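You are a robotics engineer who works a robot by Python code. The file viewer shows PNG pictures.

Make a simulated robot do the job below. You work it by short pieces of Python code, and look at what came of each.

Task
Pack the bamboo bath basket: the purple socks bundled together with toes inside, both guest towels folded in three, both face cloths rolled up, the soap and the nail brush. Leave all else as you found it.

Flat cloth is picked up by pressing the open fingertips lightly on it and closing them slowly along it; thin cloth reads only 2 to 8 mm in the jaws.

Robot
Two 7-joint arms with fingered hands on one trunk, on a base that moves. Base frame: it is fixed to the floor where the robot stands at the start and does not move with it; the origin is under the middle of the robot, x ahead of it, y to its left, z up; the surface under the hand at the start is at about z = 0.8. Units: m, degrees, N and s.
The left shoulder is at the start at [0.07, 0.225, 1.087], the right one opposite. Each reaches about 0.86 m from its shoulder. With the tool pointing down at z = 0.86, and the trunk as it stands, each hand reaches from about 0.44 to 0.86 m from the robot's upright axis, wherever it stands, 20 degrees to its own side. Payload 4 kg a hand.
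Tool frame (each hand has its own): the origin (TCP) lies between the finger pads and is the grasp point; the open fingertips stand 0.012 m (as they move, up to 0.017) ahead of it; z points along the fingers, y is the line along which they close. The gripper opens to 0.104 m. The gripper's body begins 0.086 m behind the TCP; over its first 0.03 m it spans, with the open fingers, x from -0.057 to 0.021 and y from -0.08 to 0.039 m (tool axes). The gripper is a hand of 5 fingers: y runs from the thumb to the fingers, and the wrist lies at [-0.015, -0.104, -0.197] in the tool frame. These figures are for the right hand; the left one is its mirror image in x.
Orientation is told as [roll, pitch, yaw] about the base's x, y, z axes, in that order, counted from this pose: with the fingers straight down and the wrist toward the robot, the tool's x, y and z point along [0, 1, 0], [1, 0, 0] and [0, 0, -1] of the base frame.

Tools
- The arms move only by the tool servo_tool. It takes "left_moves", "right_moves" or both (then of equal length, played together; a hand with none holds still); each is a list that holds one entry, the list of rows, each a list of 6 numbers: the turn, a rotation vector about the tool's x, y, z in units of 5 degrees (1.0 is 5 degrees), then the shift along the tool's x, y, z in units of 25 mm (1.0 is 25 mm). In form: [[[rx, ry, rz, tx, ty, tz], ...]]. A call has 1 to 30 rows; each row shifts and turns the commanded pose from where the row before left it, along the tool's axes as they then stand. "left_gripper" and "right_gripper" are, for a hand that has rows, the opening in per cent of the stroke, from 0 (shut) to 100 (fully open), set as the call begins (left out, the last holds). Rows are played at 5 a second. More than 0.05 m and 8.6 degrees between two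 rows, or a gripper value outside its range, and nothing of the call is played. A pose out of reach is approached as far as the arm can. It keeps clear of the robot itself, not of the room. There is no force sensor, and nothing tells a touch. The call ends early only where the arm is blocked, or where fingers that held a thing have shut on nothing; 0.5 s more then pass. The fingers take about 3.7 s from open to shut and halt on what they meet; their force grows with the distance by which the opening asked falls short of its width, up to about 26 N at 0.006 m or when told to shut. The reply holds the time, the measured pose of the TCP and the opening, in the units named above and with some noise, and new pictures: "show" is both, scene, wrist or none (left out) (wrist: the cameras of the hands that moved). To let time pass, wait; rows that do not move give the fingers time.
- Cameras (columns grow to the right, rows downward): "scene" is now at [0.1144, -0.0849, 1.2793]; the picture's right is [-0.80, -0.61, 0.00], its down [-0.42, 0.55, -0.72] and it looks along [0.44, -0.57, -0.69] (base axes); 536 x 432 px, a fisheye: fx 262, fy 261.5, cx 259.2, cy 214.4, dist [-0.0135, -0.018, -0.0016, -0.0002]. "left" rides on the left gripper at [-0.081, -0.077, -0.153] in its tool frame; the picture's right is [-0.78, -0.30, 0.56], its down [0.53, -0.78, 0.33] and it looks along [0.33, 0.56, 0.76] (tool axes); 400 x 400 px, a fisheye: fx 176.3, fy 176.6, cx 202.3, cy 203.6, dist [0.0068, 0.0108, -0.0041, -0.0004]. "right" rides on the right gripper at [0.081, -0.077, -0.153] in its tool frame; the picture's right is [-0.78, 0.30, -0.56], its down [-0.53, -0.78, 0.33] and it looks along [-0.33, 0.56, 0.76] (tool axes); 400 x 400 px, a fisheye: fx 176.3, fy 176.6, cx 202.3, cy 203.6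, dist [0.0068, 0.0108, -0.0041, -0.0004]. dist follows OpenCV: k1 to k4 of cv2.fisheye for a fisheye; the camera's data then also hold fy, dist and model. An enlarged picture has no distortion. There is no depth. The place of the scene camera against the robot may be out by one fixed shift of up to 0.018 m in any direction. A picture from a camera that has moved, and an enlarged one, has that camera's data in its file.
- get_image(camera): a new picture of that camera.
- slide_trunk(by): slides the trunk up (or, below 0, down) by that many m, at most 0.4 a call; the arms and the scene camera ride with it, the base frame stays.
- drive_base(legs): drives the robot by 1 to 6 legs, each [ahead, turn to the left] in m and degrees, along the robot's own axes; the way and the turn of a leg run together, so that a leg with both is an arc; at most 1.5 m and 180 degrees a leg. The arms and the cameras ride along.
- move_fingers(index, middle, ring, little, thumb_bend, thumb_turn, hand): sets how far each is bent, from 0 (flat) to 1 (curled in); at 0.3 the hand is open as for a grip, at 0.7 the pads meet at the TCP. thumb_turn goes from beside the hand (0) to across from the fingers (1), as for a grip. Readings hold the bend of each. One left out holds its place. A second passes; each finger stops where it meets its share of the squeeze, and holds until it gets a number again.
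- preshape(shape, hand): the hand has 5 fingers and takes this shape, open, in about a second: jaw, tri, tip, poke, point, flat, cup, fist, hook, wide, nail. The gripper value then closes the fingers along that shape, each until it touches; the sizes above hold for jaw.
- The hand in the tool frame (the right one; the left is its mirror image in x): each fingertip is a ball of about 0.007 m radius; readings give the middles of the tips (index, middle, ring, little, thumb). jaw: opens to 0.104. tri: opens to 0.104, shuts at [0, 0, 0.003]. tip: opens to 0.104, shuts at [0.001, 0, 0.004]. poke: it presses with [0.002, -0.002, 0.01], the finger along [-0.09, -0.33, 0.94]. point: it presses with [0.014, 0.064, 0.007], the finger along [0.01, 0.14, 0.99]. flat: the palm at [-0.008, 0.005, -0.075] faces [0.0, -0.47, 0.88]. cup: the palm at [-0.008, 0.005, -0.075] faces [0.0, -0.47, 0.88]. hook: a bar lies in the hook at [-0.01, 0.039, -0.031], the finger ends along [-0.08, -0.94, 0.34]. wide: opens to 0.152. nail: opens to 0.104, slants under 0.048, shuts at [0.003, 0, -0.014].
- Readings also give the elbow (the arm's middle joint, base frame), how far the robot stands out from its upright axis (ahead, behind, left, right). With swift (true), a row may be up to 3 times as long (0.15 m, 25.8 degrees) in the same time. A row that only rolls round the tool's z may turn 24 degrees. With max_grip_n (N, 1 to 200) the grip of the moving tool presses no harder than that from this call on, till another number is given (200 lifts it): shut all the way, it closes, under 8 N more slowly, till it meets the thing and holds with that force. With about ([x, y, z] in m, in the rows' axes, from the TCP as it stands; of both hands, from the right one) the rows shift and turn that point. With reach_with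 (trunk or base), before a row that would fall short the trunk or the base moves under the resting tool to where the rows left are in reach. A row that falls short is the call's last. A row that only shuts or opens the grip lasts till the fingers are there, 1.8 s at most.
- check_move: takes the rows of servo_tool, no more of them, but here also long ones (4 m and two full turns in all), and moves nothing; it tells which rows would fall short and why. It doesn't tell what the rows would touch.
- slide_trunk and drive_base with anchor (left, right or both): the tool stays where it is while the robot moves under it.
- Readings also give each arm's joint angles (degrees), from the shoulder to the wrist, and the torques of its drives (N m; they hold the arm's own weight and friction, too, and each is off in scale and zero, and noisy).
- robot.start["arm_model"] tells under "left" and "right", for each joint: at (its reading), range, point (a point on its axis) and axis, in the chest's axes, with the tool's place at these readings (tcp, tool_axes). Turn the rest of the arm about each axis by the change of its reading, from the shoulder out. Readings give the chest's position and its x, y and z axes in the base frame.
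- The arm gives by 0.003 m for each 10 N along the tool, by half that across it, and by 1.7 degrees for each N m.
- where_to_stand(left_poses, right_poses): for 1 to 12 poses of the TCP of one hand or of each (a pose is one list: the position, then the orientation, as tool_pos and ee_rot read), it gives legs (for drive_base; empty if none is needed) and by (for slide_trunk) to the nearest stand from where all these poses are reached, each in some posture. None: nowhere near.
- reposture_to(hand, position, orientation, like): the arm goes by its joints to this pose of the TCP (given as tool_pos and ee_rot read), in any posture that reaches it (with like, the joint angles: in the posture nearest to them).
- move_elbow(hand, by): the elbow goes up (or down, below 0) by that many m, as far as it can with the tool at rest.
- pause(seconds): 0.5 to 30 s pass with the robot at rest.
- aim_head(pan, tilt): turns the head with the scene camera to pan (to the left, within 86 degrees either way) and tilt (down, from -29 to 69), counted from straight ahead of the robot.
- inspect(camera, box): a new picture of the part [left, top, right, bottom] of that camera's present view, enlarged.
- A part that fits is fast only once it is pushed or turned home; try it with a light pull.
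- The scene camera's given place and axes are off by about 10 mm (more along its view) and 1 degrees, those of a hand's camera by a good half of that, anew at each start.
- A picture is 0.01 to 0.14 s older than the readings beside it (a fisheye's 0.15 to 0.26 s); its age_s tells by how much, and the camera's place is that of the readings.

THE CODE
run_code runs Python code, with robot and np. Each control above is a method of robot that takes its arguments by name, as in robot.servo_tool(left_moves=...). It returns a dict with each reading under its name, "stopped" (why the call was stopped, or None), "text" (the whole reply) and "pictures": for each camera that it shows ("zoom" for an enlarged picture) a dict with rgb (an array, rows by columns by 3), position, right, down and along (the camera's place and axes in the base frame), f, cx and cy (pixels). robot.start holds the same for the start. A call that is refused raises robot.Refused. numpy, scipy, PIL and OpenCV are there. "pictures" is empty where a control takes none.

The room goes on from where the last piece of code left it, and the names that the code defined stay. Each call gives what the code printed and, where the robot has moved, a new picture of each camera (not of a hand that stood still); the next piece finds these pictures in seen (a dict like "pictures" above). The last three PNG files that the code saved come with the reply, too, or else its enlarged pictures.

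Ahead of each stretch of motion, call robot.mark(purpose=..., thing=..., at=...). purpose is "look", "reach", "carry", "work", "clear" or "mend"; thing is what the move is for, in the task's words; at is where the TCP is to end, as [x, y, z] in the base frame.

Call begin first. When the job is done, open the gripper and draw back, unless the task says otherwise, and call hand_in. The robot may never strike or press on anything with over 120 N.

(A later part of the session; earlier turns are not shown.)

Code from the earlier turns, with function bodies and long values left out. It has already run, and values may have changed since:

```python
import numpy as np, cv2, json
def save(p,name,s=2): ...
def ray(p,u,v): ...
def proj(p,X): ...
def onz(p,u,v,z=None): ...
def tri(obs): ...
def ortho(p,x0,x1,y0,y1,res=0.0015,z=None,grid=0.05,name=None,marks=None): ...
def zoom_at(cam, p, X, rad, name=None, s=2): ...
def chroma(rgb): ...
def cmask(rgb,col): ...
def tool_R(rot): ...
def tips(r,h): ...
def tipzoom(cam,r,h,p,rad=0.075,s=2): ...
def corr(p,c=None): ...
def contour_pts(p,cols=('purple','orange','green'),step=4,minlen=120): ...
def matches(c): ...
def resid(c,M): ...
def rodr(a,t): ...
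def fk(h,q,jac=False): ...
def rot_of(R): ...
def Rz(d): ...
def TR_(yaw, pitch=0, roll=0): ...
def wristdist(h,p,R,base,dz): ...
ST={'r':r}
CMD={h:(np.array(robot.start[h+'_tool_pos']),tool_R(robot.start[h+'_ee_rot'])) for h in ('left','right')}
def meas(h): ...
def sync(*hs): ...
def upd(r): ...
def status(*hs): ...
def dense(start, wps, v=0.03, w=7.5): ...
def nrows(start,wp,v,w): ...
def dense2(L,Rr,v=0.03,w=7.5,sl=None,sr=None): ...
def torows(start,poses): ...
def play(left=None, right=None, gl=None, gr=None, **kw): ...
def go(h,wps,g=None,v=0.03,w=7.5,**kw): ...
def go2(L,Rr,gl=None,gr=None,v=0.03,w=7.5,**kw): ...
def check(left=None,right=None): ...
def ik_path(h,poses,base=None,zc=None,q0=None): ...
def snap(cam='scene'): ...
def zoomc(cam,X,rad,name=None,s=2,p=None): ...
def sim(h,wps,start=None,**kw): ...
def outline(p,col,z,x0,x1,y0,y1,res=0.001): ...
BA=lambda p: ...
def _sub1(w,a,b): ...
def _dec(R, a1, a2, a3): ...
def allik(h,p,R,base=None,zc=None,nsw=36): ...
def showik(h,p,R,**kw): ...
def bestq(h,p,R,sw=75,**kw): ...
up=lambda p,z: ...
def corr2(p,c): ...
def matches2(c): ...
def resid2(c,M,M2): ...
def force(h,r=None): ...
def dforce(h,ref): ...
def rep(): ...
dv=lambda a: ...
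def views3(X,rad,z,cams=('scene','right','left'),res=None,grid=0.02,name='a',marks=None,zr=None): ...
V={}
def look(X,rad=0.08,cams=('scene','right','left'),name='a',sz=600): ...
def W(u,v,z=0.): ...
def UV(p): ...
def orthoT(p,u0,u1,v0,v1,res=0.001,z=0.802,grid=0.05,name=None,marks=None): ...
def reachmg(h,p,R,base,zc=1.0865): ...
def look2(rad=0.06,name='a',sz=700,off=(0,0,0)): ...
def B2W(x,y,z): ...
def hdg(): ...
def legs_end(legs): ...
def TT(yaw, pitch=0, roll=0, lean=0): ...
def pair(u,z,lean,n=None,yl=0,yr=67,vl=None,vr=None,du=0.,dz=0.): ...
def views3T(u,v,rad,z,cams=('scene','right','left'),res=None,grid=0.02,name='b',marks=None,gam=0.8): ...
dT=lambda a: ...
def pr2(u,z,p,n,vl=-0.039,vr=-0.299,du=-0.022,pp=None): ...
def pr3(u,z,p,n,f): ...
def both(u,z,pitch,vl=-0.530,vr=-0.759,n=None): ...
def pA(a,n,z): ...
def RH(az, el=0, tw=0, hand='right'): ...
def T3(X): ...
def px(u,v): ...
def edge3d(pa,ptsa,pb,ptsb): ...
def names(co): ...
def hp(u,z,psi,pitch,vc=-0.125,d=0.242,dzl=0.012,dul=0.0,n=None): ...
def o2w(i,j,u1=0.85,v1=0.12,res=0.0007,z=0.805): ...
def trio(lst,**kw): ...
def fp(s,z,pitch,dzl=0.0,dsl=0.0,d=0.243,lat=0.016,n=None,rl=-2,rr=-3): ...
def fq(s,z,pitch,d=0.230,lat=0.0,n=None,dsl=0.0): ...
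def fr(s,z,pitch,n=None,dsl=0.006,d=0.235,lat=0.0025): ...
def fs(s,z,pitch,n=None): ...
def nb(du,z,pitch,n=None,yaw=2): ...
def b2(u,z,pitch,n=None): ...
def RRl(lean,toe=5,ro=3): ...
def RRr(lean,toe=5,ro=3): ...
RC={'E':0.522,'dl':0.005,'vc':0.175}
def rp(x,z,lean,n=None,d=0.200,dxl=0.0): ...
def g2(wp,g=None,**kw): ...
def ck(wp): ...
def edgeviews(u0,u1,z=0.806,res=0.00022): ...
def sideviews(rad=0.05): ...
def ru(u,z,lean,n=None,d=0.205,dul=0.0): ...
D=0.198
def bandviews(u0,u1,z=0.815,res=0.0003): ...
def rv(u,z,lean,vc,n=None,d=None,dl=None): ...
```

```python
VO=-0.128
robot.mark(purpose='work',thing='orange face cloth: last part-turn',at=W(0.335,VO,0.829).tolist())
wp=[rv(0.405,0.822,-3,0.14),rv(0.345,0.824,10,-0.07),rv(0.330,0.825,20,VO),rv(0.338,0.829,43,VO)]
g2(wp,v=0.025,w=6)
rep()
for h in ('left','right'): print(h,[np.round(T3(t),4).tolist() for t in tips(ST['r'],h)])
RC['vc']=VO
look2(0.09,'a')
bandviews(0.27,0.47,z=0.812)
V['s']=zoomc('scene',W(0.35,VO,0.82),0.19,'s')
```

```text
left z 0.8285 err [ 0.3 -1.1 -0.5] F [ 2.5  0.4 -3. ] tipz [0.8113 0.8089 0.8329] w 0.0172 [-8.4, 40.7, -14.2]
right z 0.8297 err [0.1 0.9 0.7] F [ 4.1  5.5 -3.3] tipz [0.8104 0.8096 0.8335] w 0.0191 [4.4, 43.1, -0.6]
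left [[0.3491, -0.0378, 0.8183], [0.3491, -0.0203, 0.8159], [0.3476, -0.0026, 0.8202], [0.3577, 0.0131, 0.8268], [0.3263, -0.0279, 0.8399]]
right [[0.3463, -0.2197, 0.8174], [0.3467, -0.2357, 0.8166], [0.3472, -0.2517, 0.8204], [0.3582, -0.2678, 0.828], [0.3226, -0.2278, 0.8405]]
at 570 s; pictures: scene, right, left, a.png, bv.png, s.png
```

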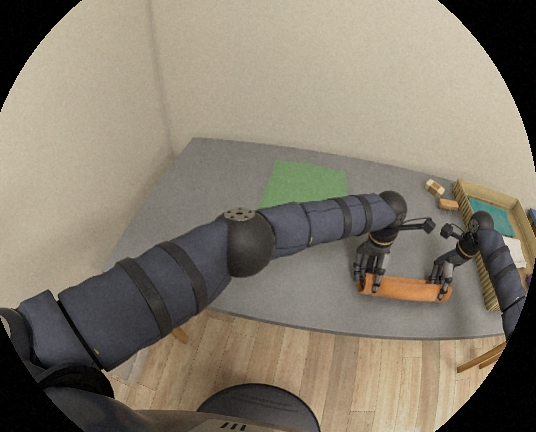

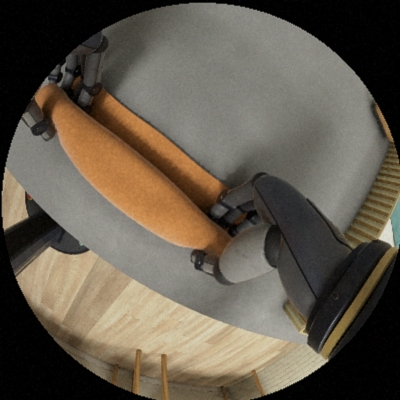

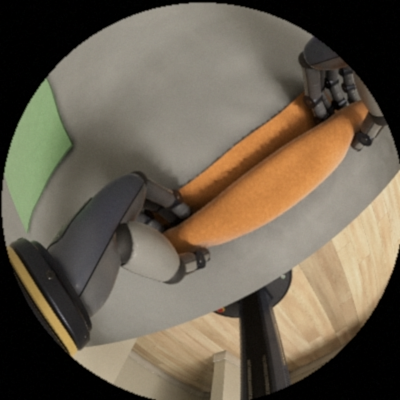

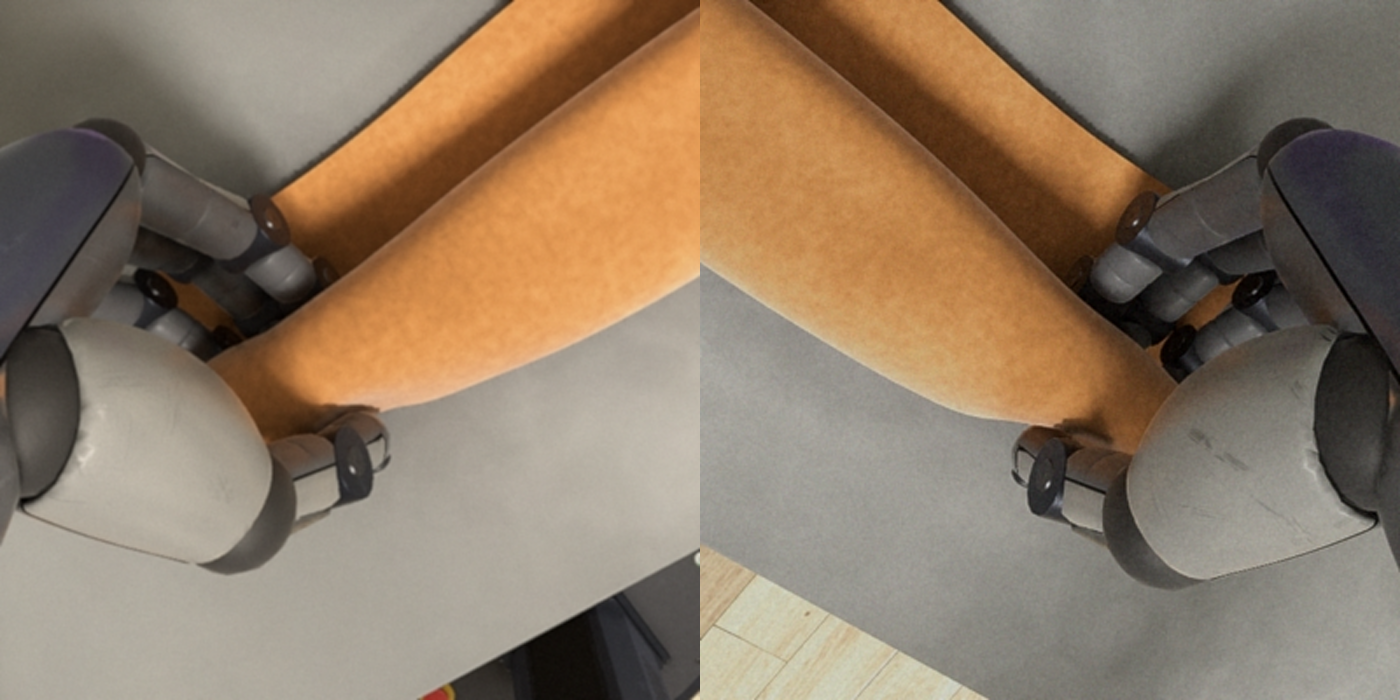

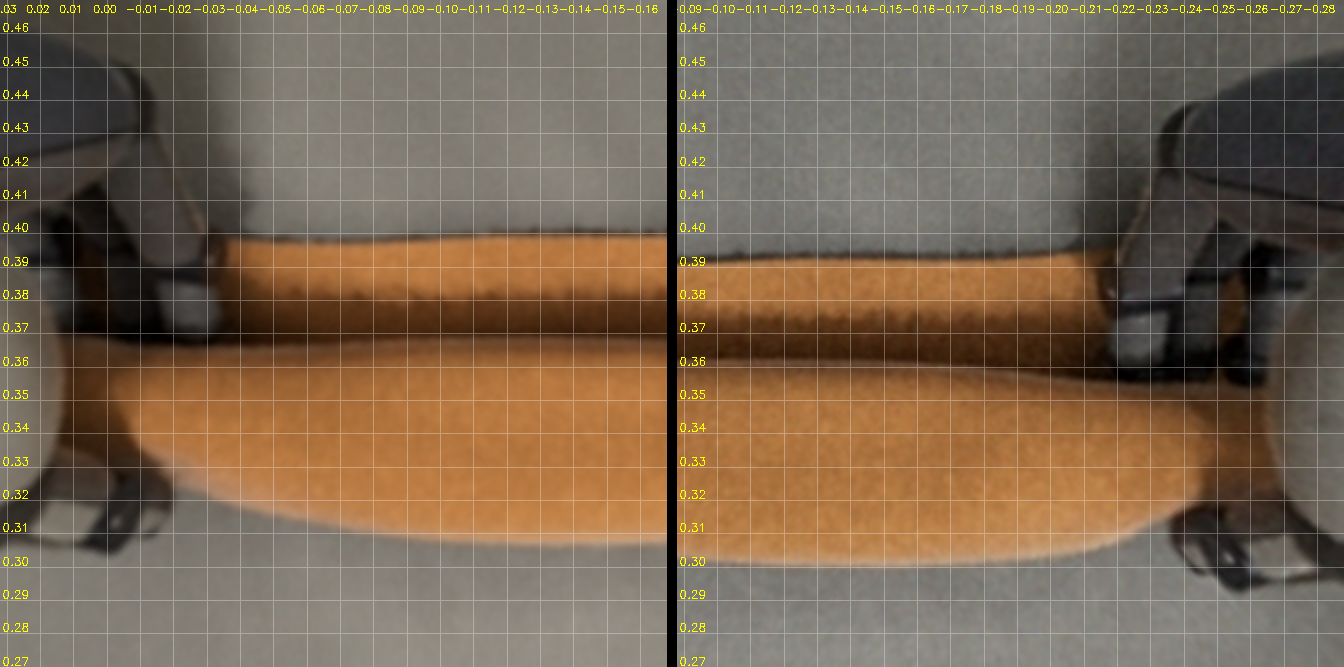

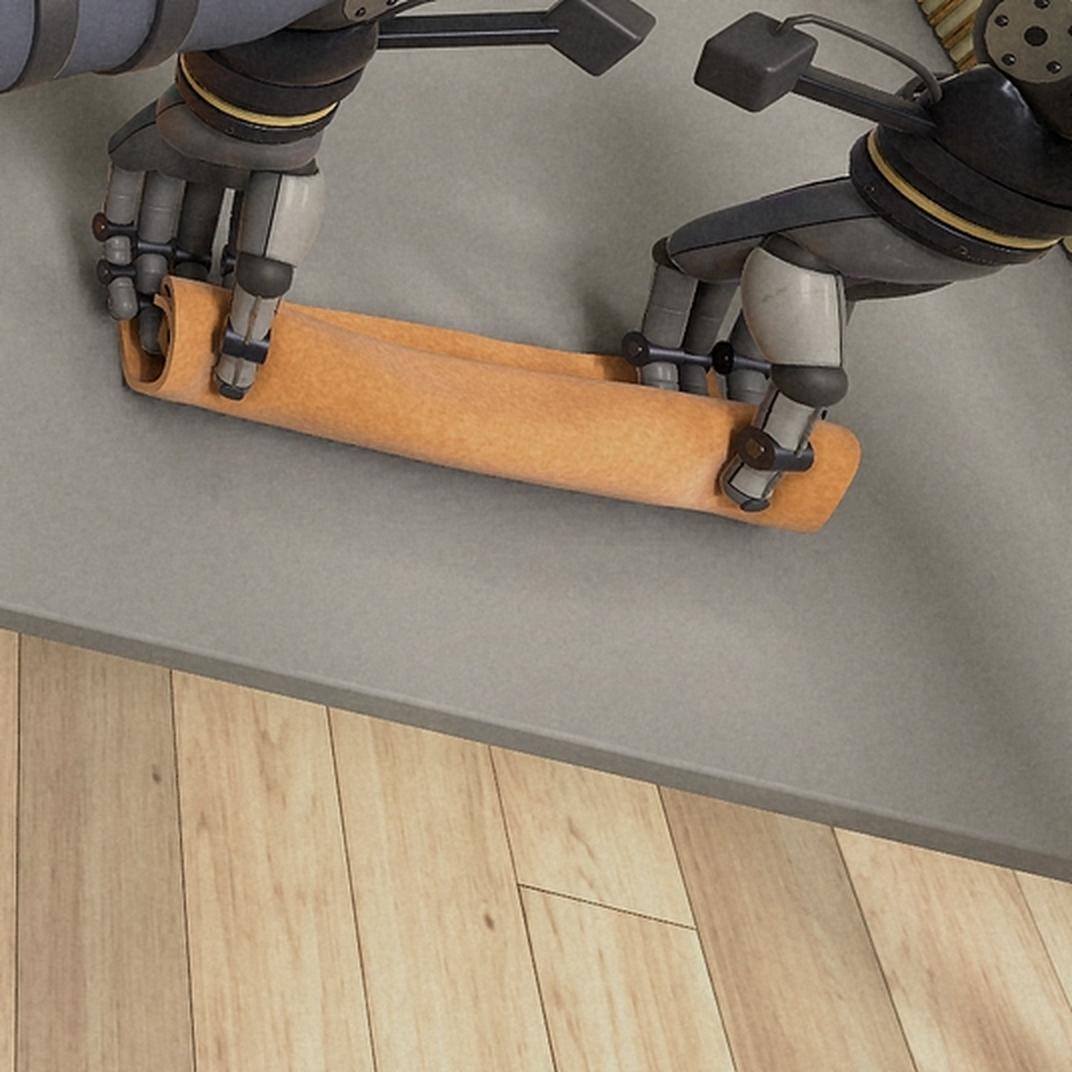

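```python
V['s']=zoomc('scene',W(0.335,0.012,0.825),0.05,'s')
```

```text
at 570 s; pictures: s.png
```

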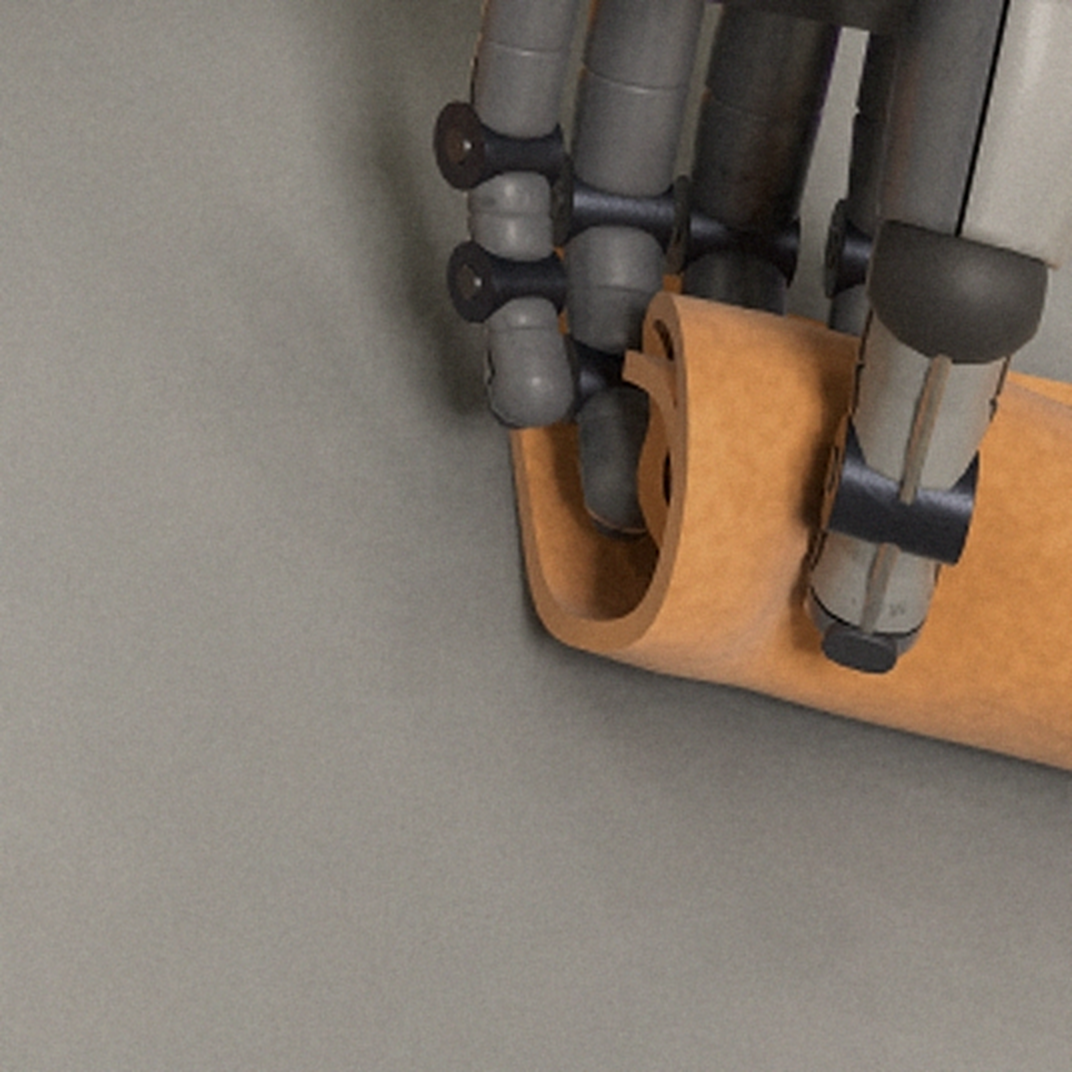

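```python
robot.mark(purpose='work',thing='orange face cloth: roll over the tail',at=W(0.3706,VO,0.8268).tolist())
g2([rv(0.341,0.829,39,VO,1),rv(0.356,0.828,18,VO,4),rv(0.3706,0.8268,3,VO,3)],g=0.05)
rep()
for h in ('left','right'): print(h,[np.round(T3(t),4).tolist() for t in tips(ST['r'],h)])
bandviews(0.27,0.47,z=0.815)
V['s']=zoomc('scene',W(0.35,0.012,0.82),0.06,'s')
```

```text
left z 0.8279 err [ 0.2 -1.7  1.1] F [ 2.8  2.5 -1.3] tipz [0.8174 0.8151 0.8191] w 0.0503 [-4.1, 0.9, -12.6]
right z 0.8282 err [-0.3  0.5  1.4] F [12.4  6.3 -6.5] tipz [0.8156 0.8151 0.8205] w 0.0503 [0.5, 2.9, -2.4]
left [[0.4064, -0.0395, 0.8244], [0.4086, -0.0228, 0.8221], [0.4092, -0.0057, 0.8255], [0.4126, 0.0088, 0.836], [0.3427, -0.0282, 0.8261]]
right [[0.4011, -0.2175, 0.8226], [0.4024, -0.2347, 0.8221], [0.4046, -0.251, 0.8261], [0.409, -0.2654, 0.8378], [0.337, -0.2297, 0.8275]]
at 572 s; pictures: scene, right, left, bv.png, s.png
```

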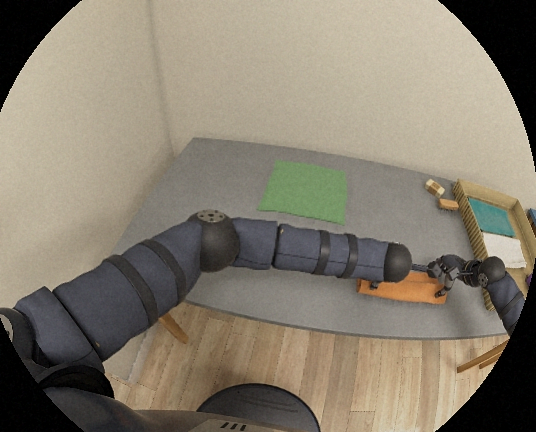

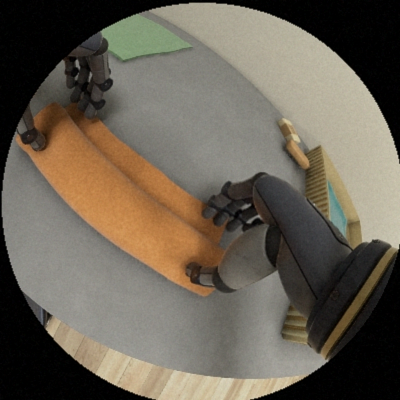

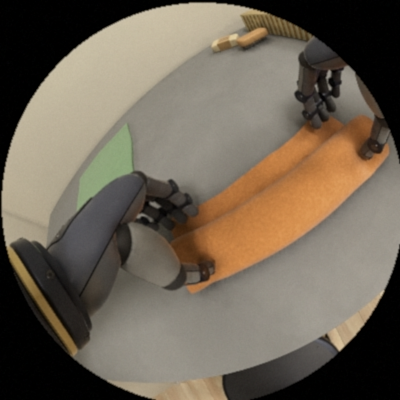

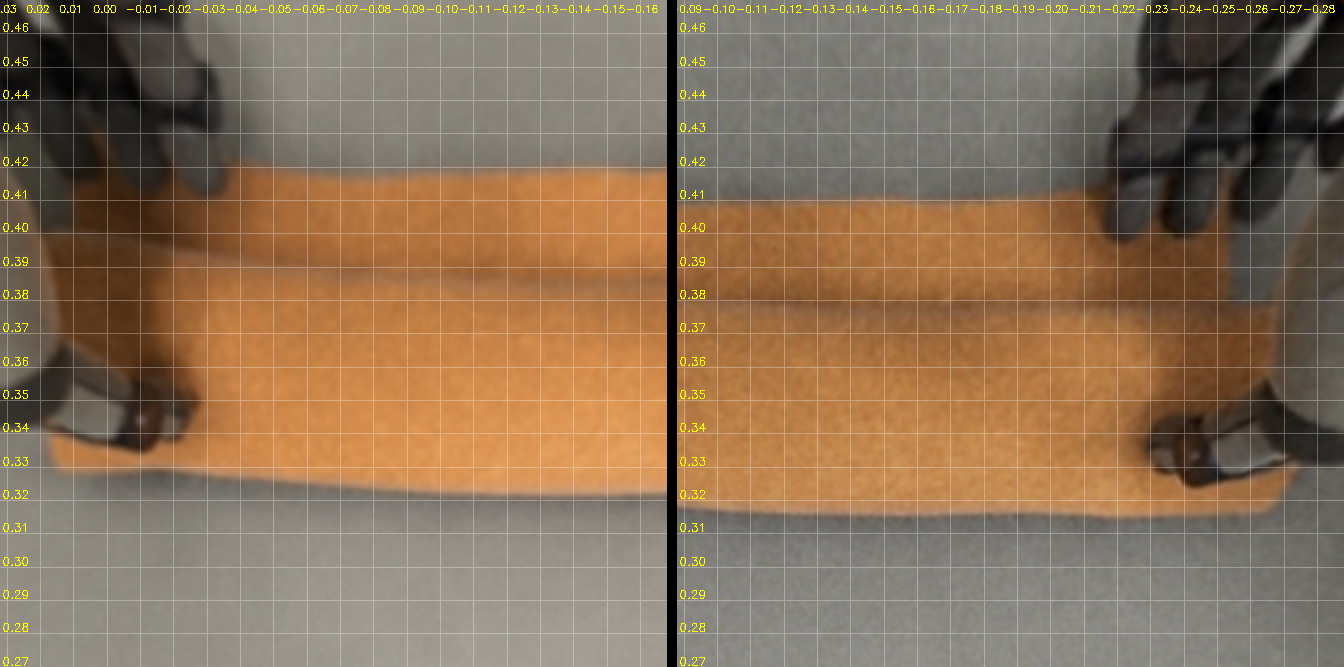

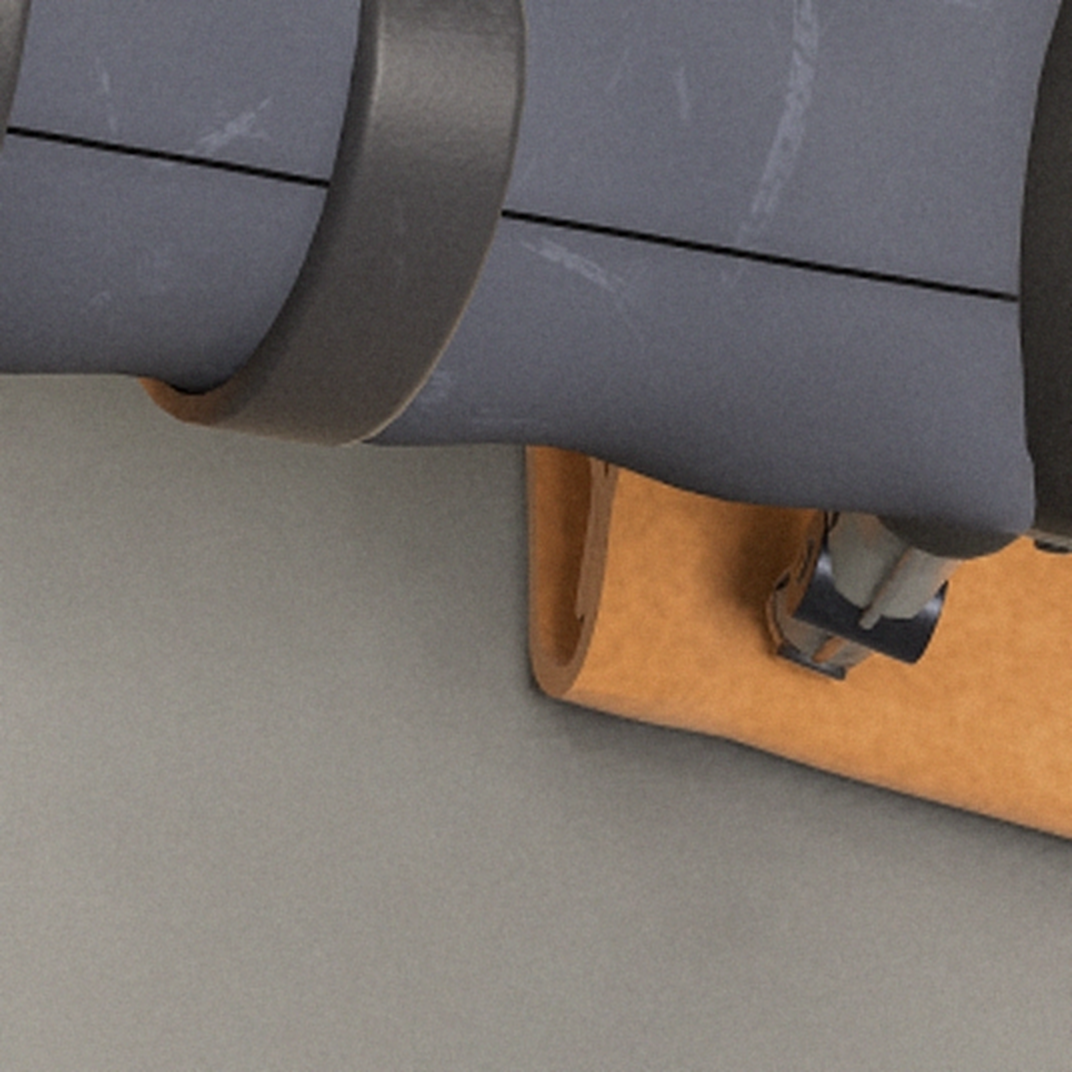

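```python
robot.mark(purpose='reach',thing='orange face cloth roll',at=W(0.342,VO,0.856).tolist())
g2([rv(0.3706,0.842,1,VO,2),rv(0.360,0.856,-5,VO,2),rv(0.342,0.856,-11,VO,2)],g=0.047)
rep()
bandviews(0.27,0.47,z=0.815)
V['s']=zoomc('scene',W(0.35,0.012,0.82),0.06,'s')
```

```text
left z 0.8564 err [-0.8 -1.4  0.4] F [ 5.2  0.7 -1.7] tipz [0.8534 0.8517 0.8394] w 0.0476 [-2.9, -13.1, -12.8]
right z 0.8569 err [-0.6  0.8  0.9] F [ 23.9   8.9 -12.9] tipz [0.8523 0.851  0.8412] w 0.0464 [-0.8, -10.6, -2.6]
at 574 s; pictures: scene, right, left, bv.png, s.png
```

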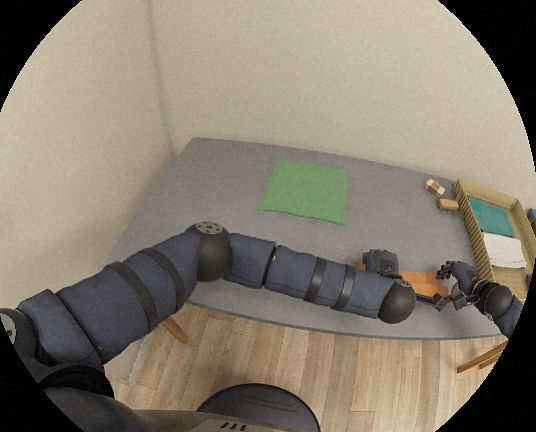

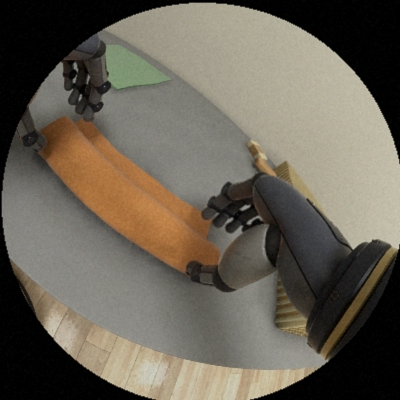

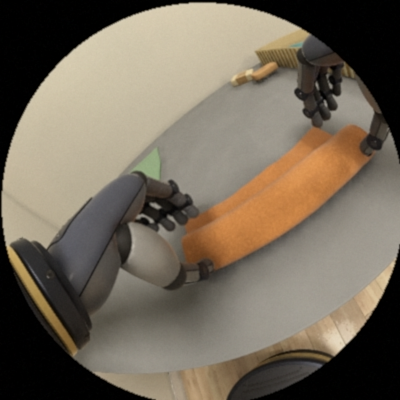

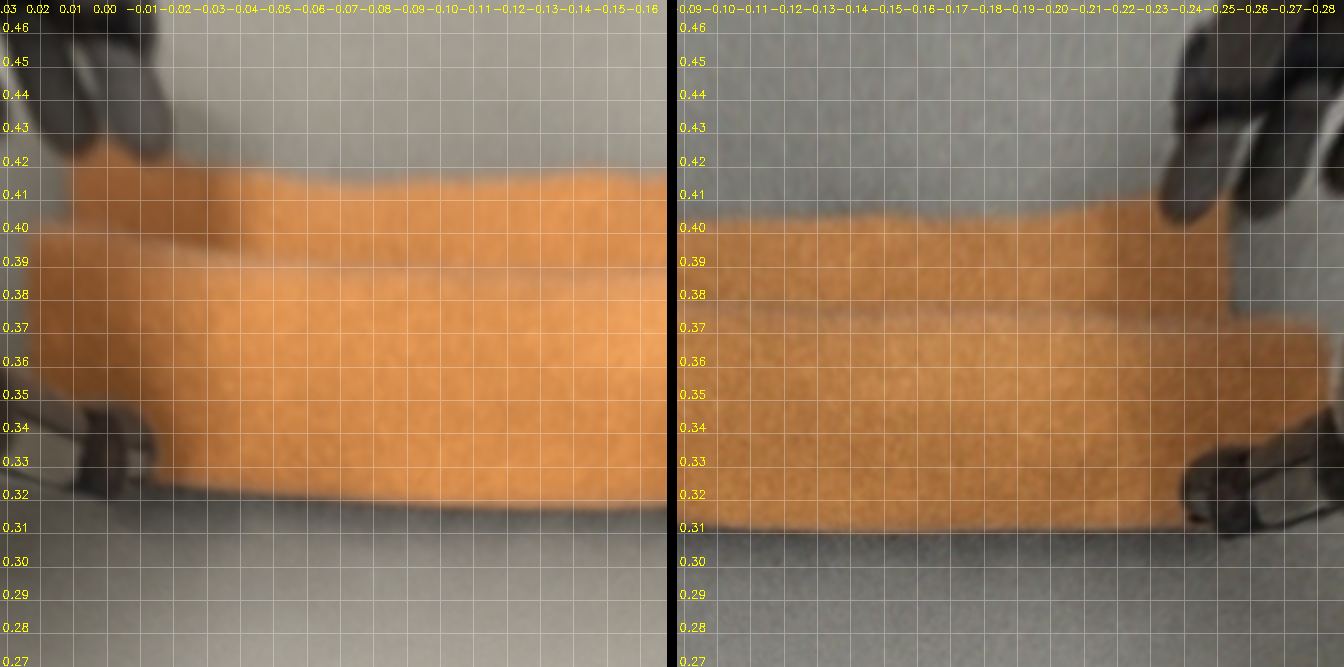

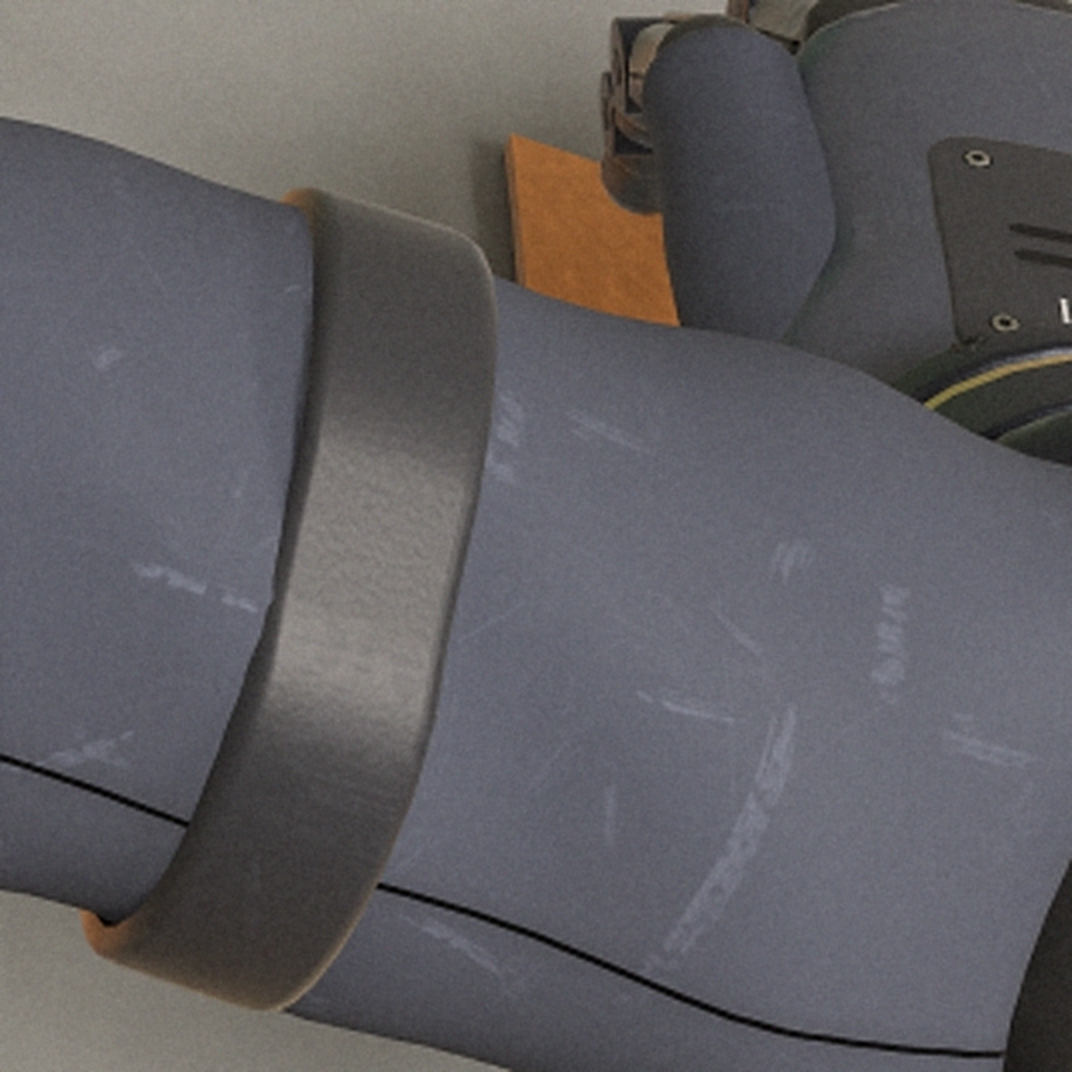

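```python
RC['dl']=0.006
wp1=[rv(0.333,0.848,-14,VO,2),rv(0.333,0.826,-15,VO,2),rv(0.333,0.818,-15,VO,2)]
wp2=[rv(0.348,0.8175,-24,VO,7)]
ck(wp1+wp2)
robot.mark(purpose='reach',thing='orange face cloth roll',at=W(0.333,VO,0.818).tolist())
ref={h:force(h)[1] for h in ('left','right')}
g2(wp1)
rep()
for h in ('left','right'): print(h,[np.round(T3(t),4).tolist() for t in tips(ST['r'],h)])
look2(0.08,'a')
```

```text
every row is in reach
left fingertips at the last pose, as now bent (base frame): [[0.375, -0.09, 0.828], [0.379, -0.073, 0.828], [0.381, -0.056, 0.831], [0.381, -0.042, 0.842], [0.321, -0.071, 0.802]]
right fingertips at the last pose, as now bent (base frame): [[0.345, -0.265, 0.827], [0.343, -0.282, 0.827], [0.34, -0.299, 0.831], [0.337, -0.312, 0.844], [0.286, -0.269, 0.802]]
left z 0.8209 err [-0.5 -1.7  2.9] F [3.4 1.  4.8] tipz [0.8199 0.8183 0.8014] w 0.0472 [-2.6, -17.0, -12.8]
right z 0.8205 err [-0.7  1.4  2.5] F [ 4.  -0.4 -1. ] tipz [0.8182 0.817  0.8031] w 0.0464 [-1.5, -14.9, -2.3]
left [[0.3684, -0.0397, 0.8269], [0.3701, -0.0228, 0.8253], [0.3717, -0.0055, 0.8286], [0.3709, 0.0088, 0.8403], [0.3114, -0.0281, 0.8084]]
right [[0.3625, -0.2169, 0.8252], [0.3632, -0.2333, 0.824], [0.3633, -0.2511, 0.8288], [0.3646, -0.2642, 0.8418], [0.3026, -0.2288, 0.8101]]
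at 575 s; pictures: scene, right, left, a.png
```

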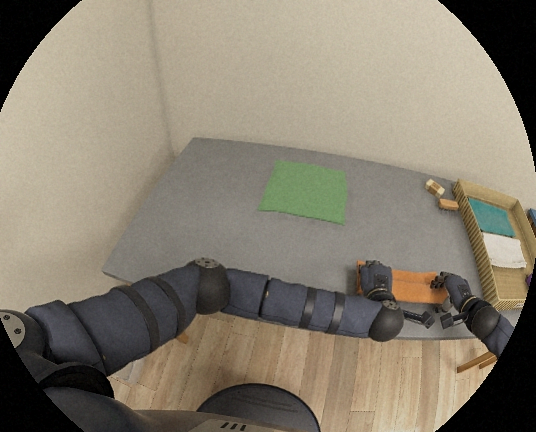

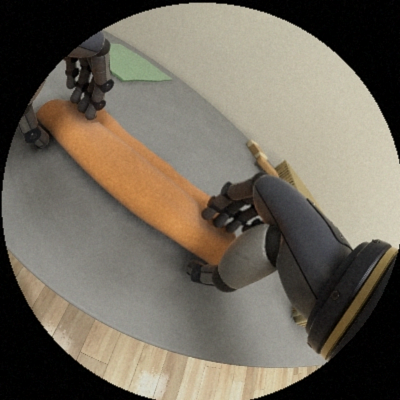

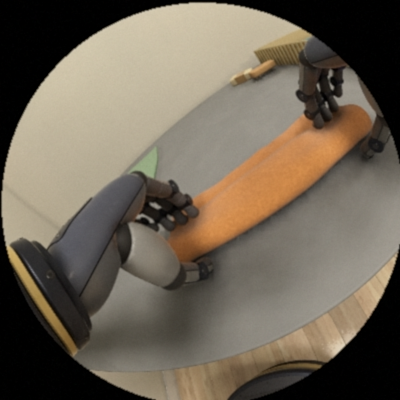

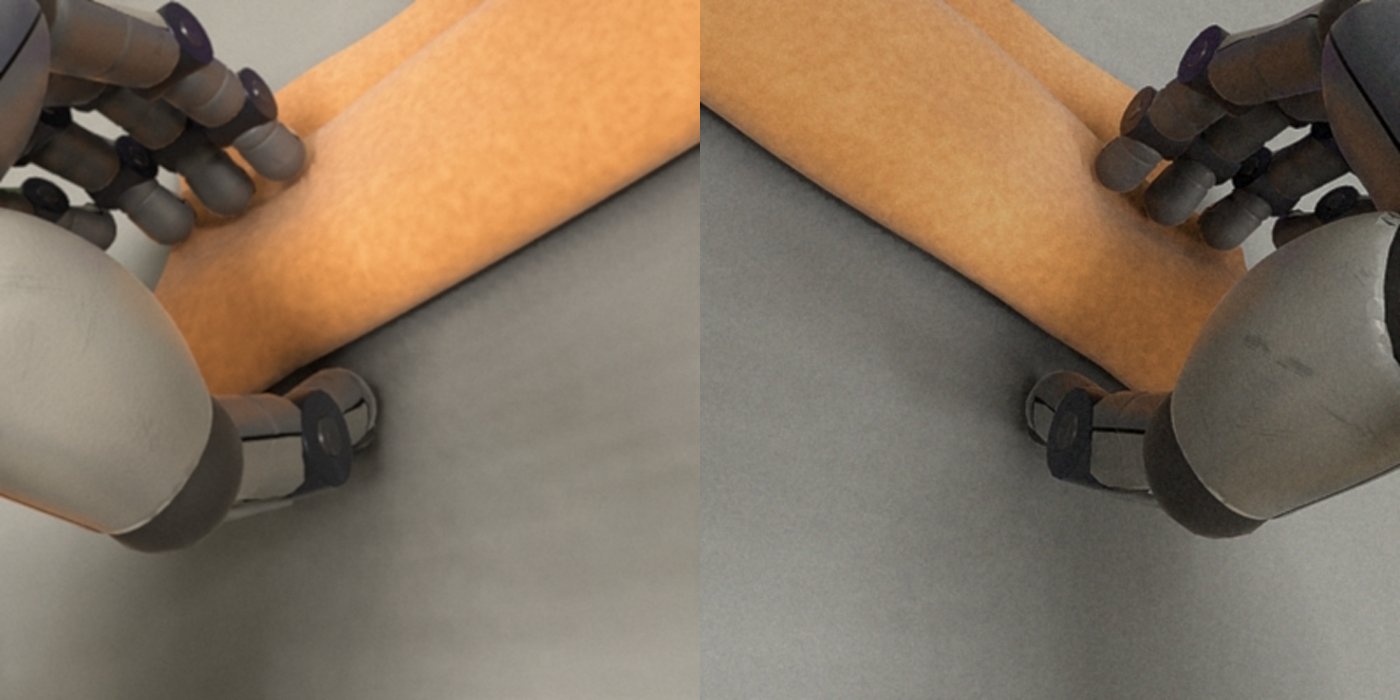

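```python
CMD['left']=(CMD['left'][0],meas('left')[1])
robot.mark(purpose='work',thing='orange face cloth: grip the roll',at=W(0.348,VO,0.8165).tolist())
g2([rv(0.348,0.8165,-21,VO,7),rv(0.348,0.8165,-21,VO,1)],g=0.018)
rep()
for h in ('left','right'): print(h,[np.round(T3(t),4).tolist() for t in tips(ST['r'],h)])
look2(0.08,'a')
V['s']=zoomc('scene',W(0.35,0.012,0.82),0.06,'s')
```

```text
left z 0.819 err [-1.  -1.7  2.5] F [ 3.4 -0.6  3.7] tipz [0.8123 0.8125 0.8059] w 0.0125 [-2.0, -21.1, -13.0]
right z 0.8187 err [-0.4  0.9  2.2] F [ 4.4 -0.4 -0.3] tipz [0.8134 0.8137 0.8056] w 0.0152 [-1.7, -20.8, -2.1]
left [[0.3647, -0.0387, 0.8193], [0.3671, -0.0214, 0.8195], [0.3632, -0.0041, 0.8194], [0.362, 0.0116, 0.8319], [0.3434, -0.0309, 0.8129]]
right [[0.3631, -0.219, 0.8204], [0.3626, -0.2359, 0.8207], [0.3592, -0.2532, 0.8209], [0.357, -0.268, 0.8356], [0.336, -0.2247, 0.8126]]
at 578 s; pictures: scene, right, left, a.png, s.png
```

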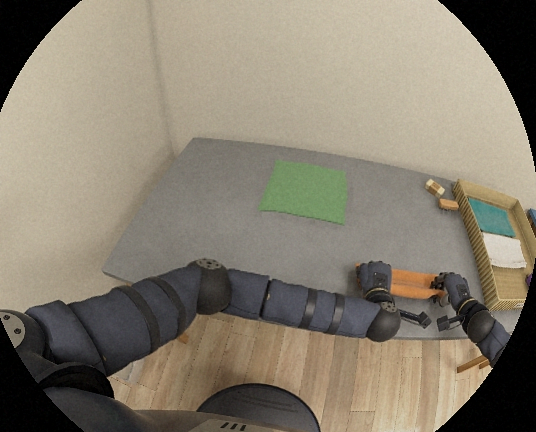

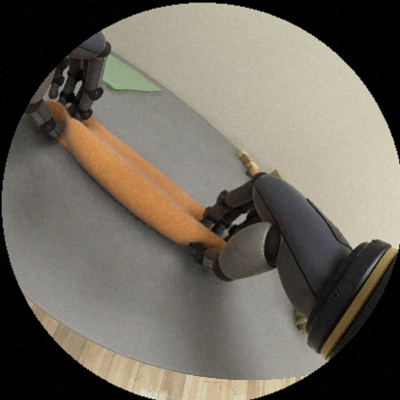

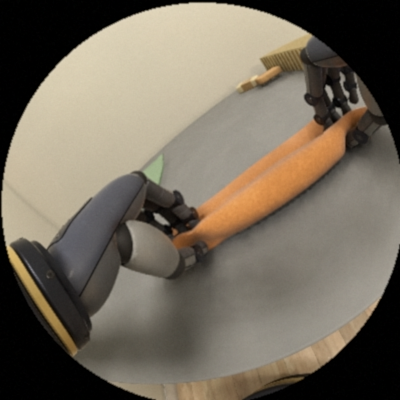

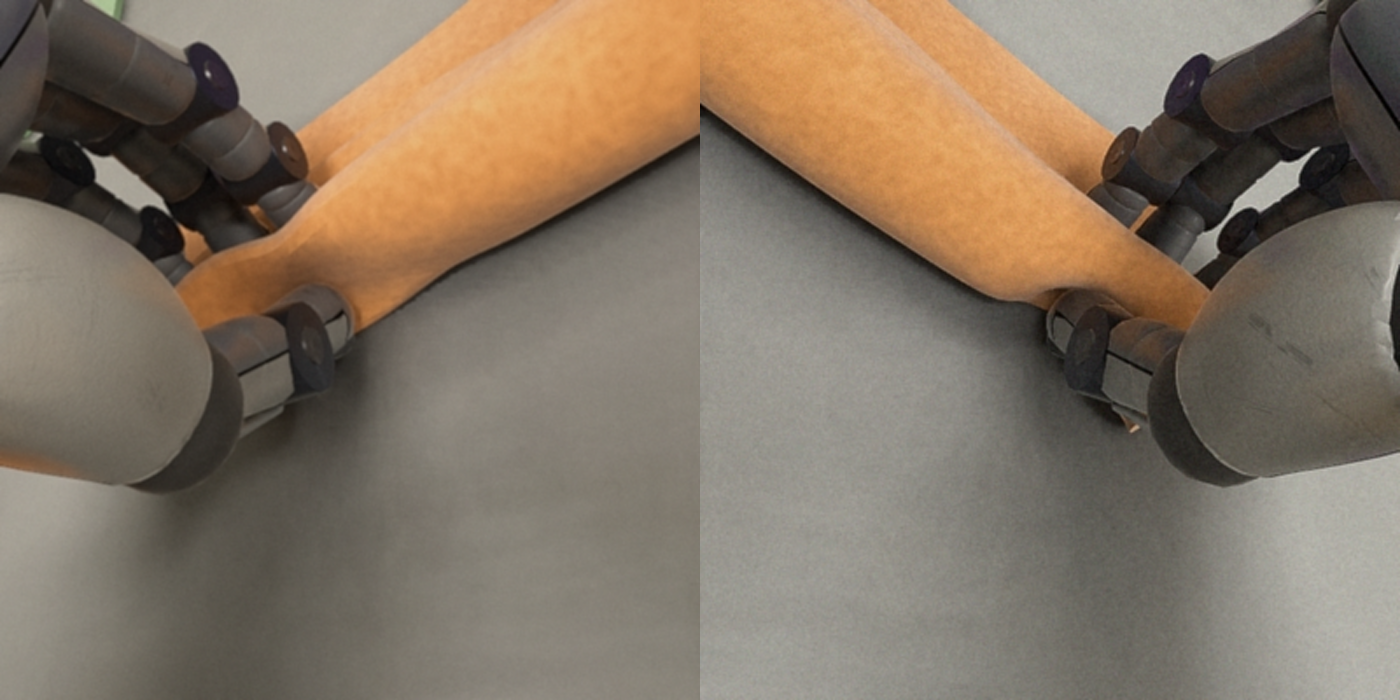

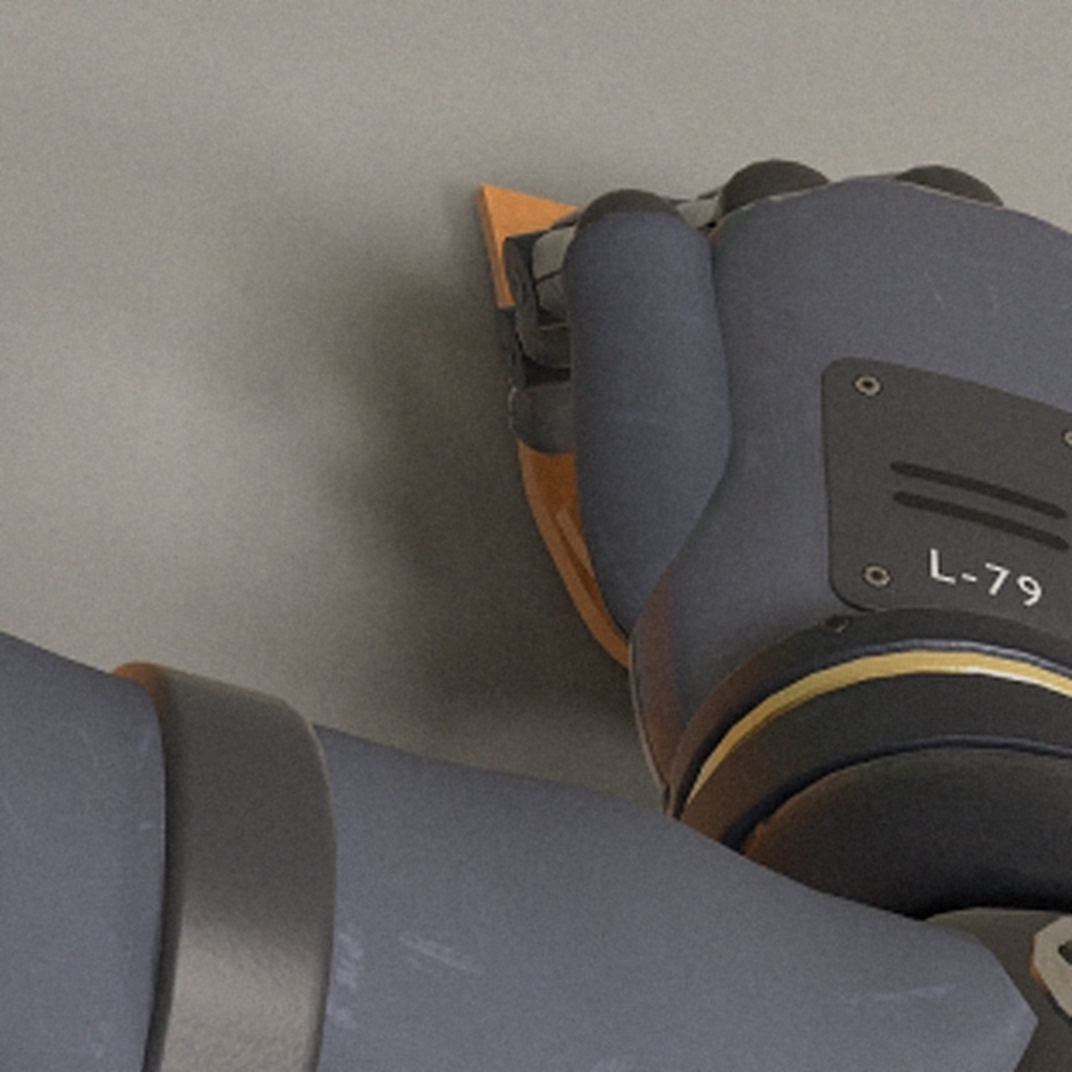

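```python
wp=[rv(0.352,0.830,-6,VO),rv(0.362,0.841,14,VO),rv(0.376,0.840,32,VO),rv(0.385,0.833,44,VO)]
ck(wp)
robot.mark(purpose='work',thing='orange face cloth: last turn',at=W(0.385,VO,0.833).tolist())
g2(wp,v=0.012,w=6)
rep()
for h in ('left','right'): print(h,[np.round(T3(t),4).tolist() for t in tips(ST['r'],h)])
bandviews(0.30,0.50,z=0.812)
V['s']=zoomc('scene',W(0.38,0.012,0.825),0.05,'s')
V['s2']=zoomc('scene',W(0.38,VO,0.82),0.19,'s2')
```

```text
left hand would fall short: row 4 (row 4: the arm would meet the robot's body; short by 0.011 m and 12.0 degrees; no clear posture reaches the last pose from here; it does with the base 0.1 m ahead and 0.0 to the left; it does with the tool turned by [-4.0, -30.0, 3.0] degrees about the base axes; with reach_with the robot looks for a place from which the rows are in reach)
left fingertips at the last pose, as now bent (base frame): [[0.388, -0.09, 0.823], [0.391, -0.073, 0.821], [0.392, -0.056, 0.825], [0.405, -0.042, 0.831], [0.373, -0.081, 0.841]]
right fingertips at the last pose, as now bent (base frame): [[0.359, -0.269, 0.821], [0.358, -0.286, 0.82], [0.356, -0.303, 0.824], [0.364, -0.319, 0.832], [0.34, -0.273, 0.842]]
left z 0.8397 err [-8.5  0.1  6.7] F [-1.6 -0.9 -2.1] tipz [0.8252 0.8228 0.8381] w 0.0097 [-6.9, 31.7, -13.3]
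right z 0.8367 err [-4.8  1.6  3.7] F [-5.  -5.  -4.6] tipz [0.819  0.8187 0.8375] w 0.0113 [3.9, 38.0, -1.1]
left [[0.3887, -0.0374, 0.8322], [0.39, -0.0203, 0.8298], [0.388, -0.0025, 0.8344], [0.3968, 0.0134, 0.8417], [0.3674, -0.0296, 0.8451]]
right [[0.388, -0.219, 0.826], [0.3876, -0.2361, 0.8257], [0.3874, -0.2533, 0.8303], [0.397, -0.268, 0.8392], [0.365, -0.2262, 0.8445]]
at 581 s; pictures: scene, right, left, bv.png, s.png, s2.png
```

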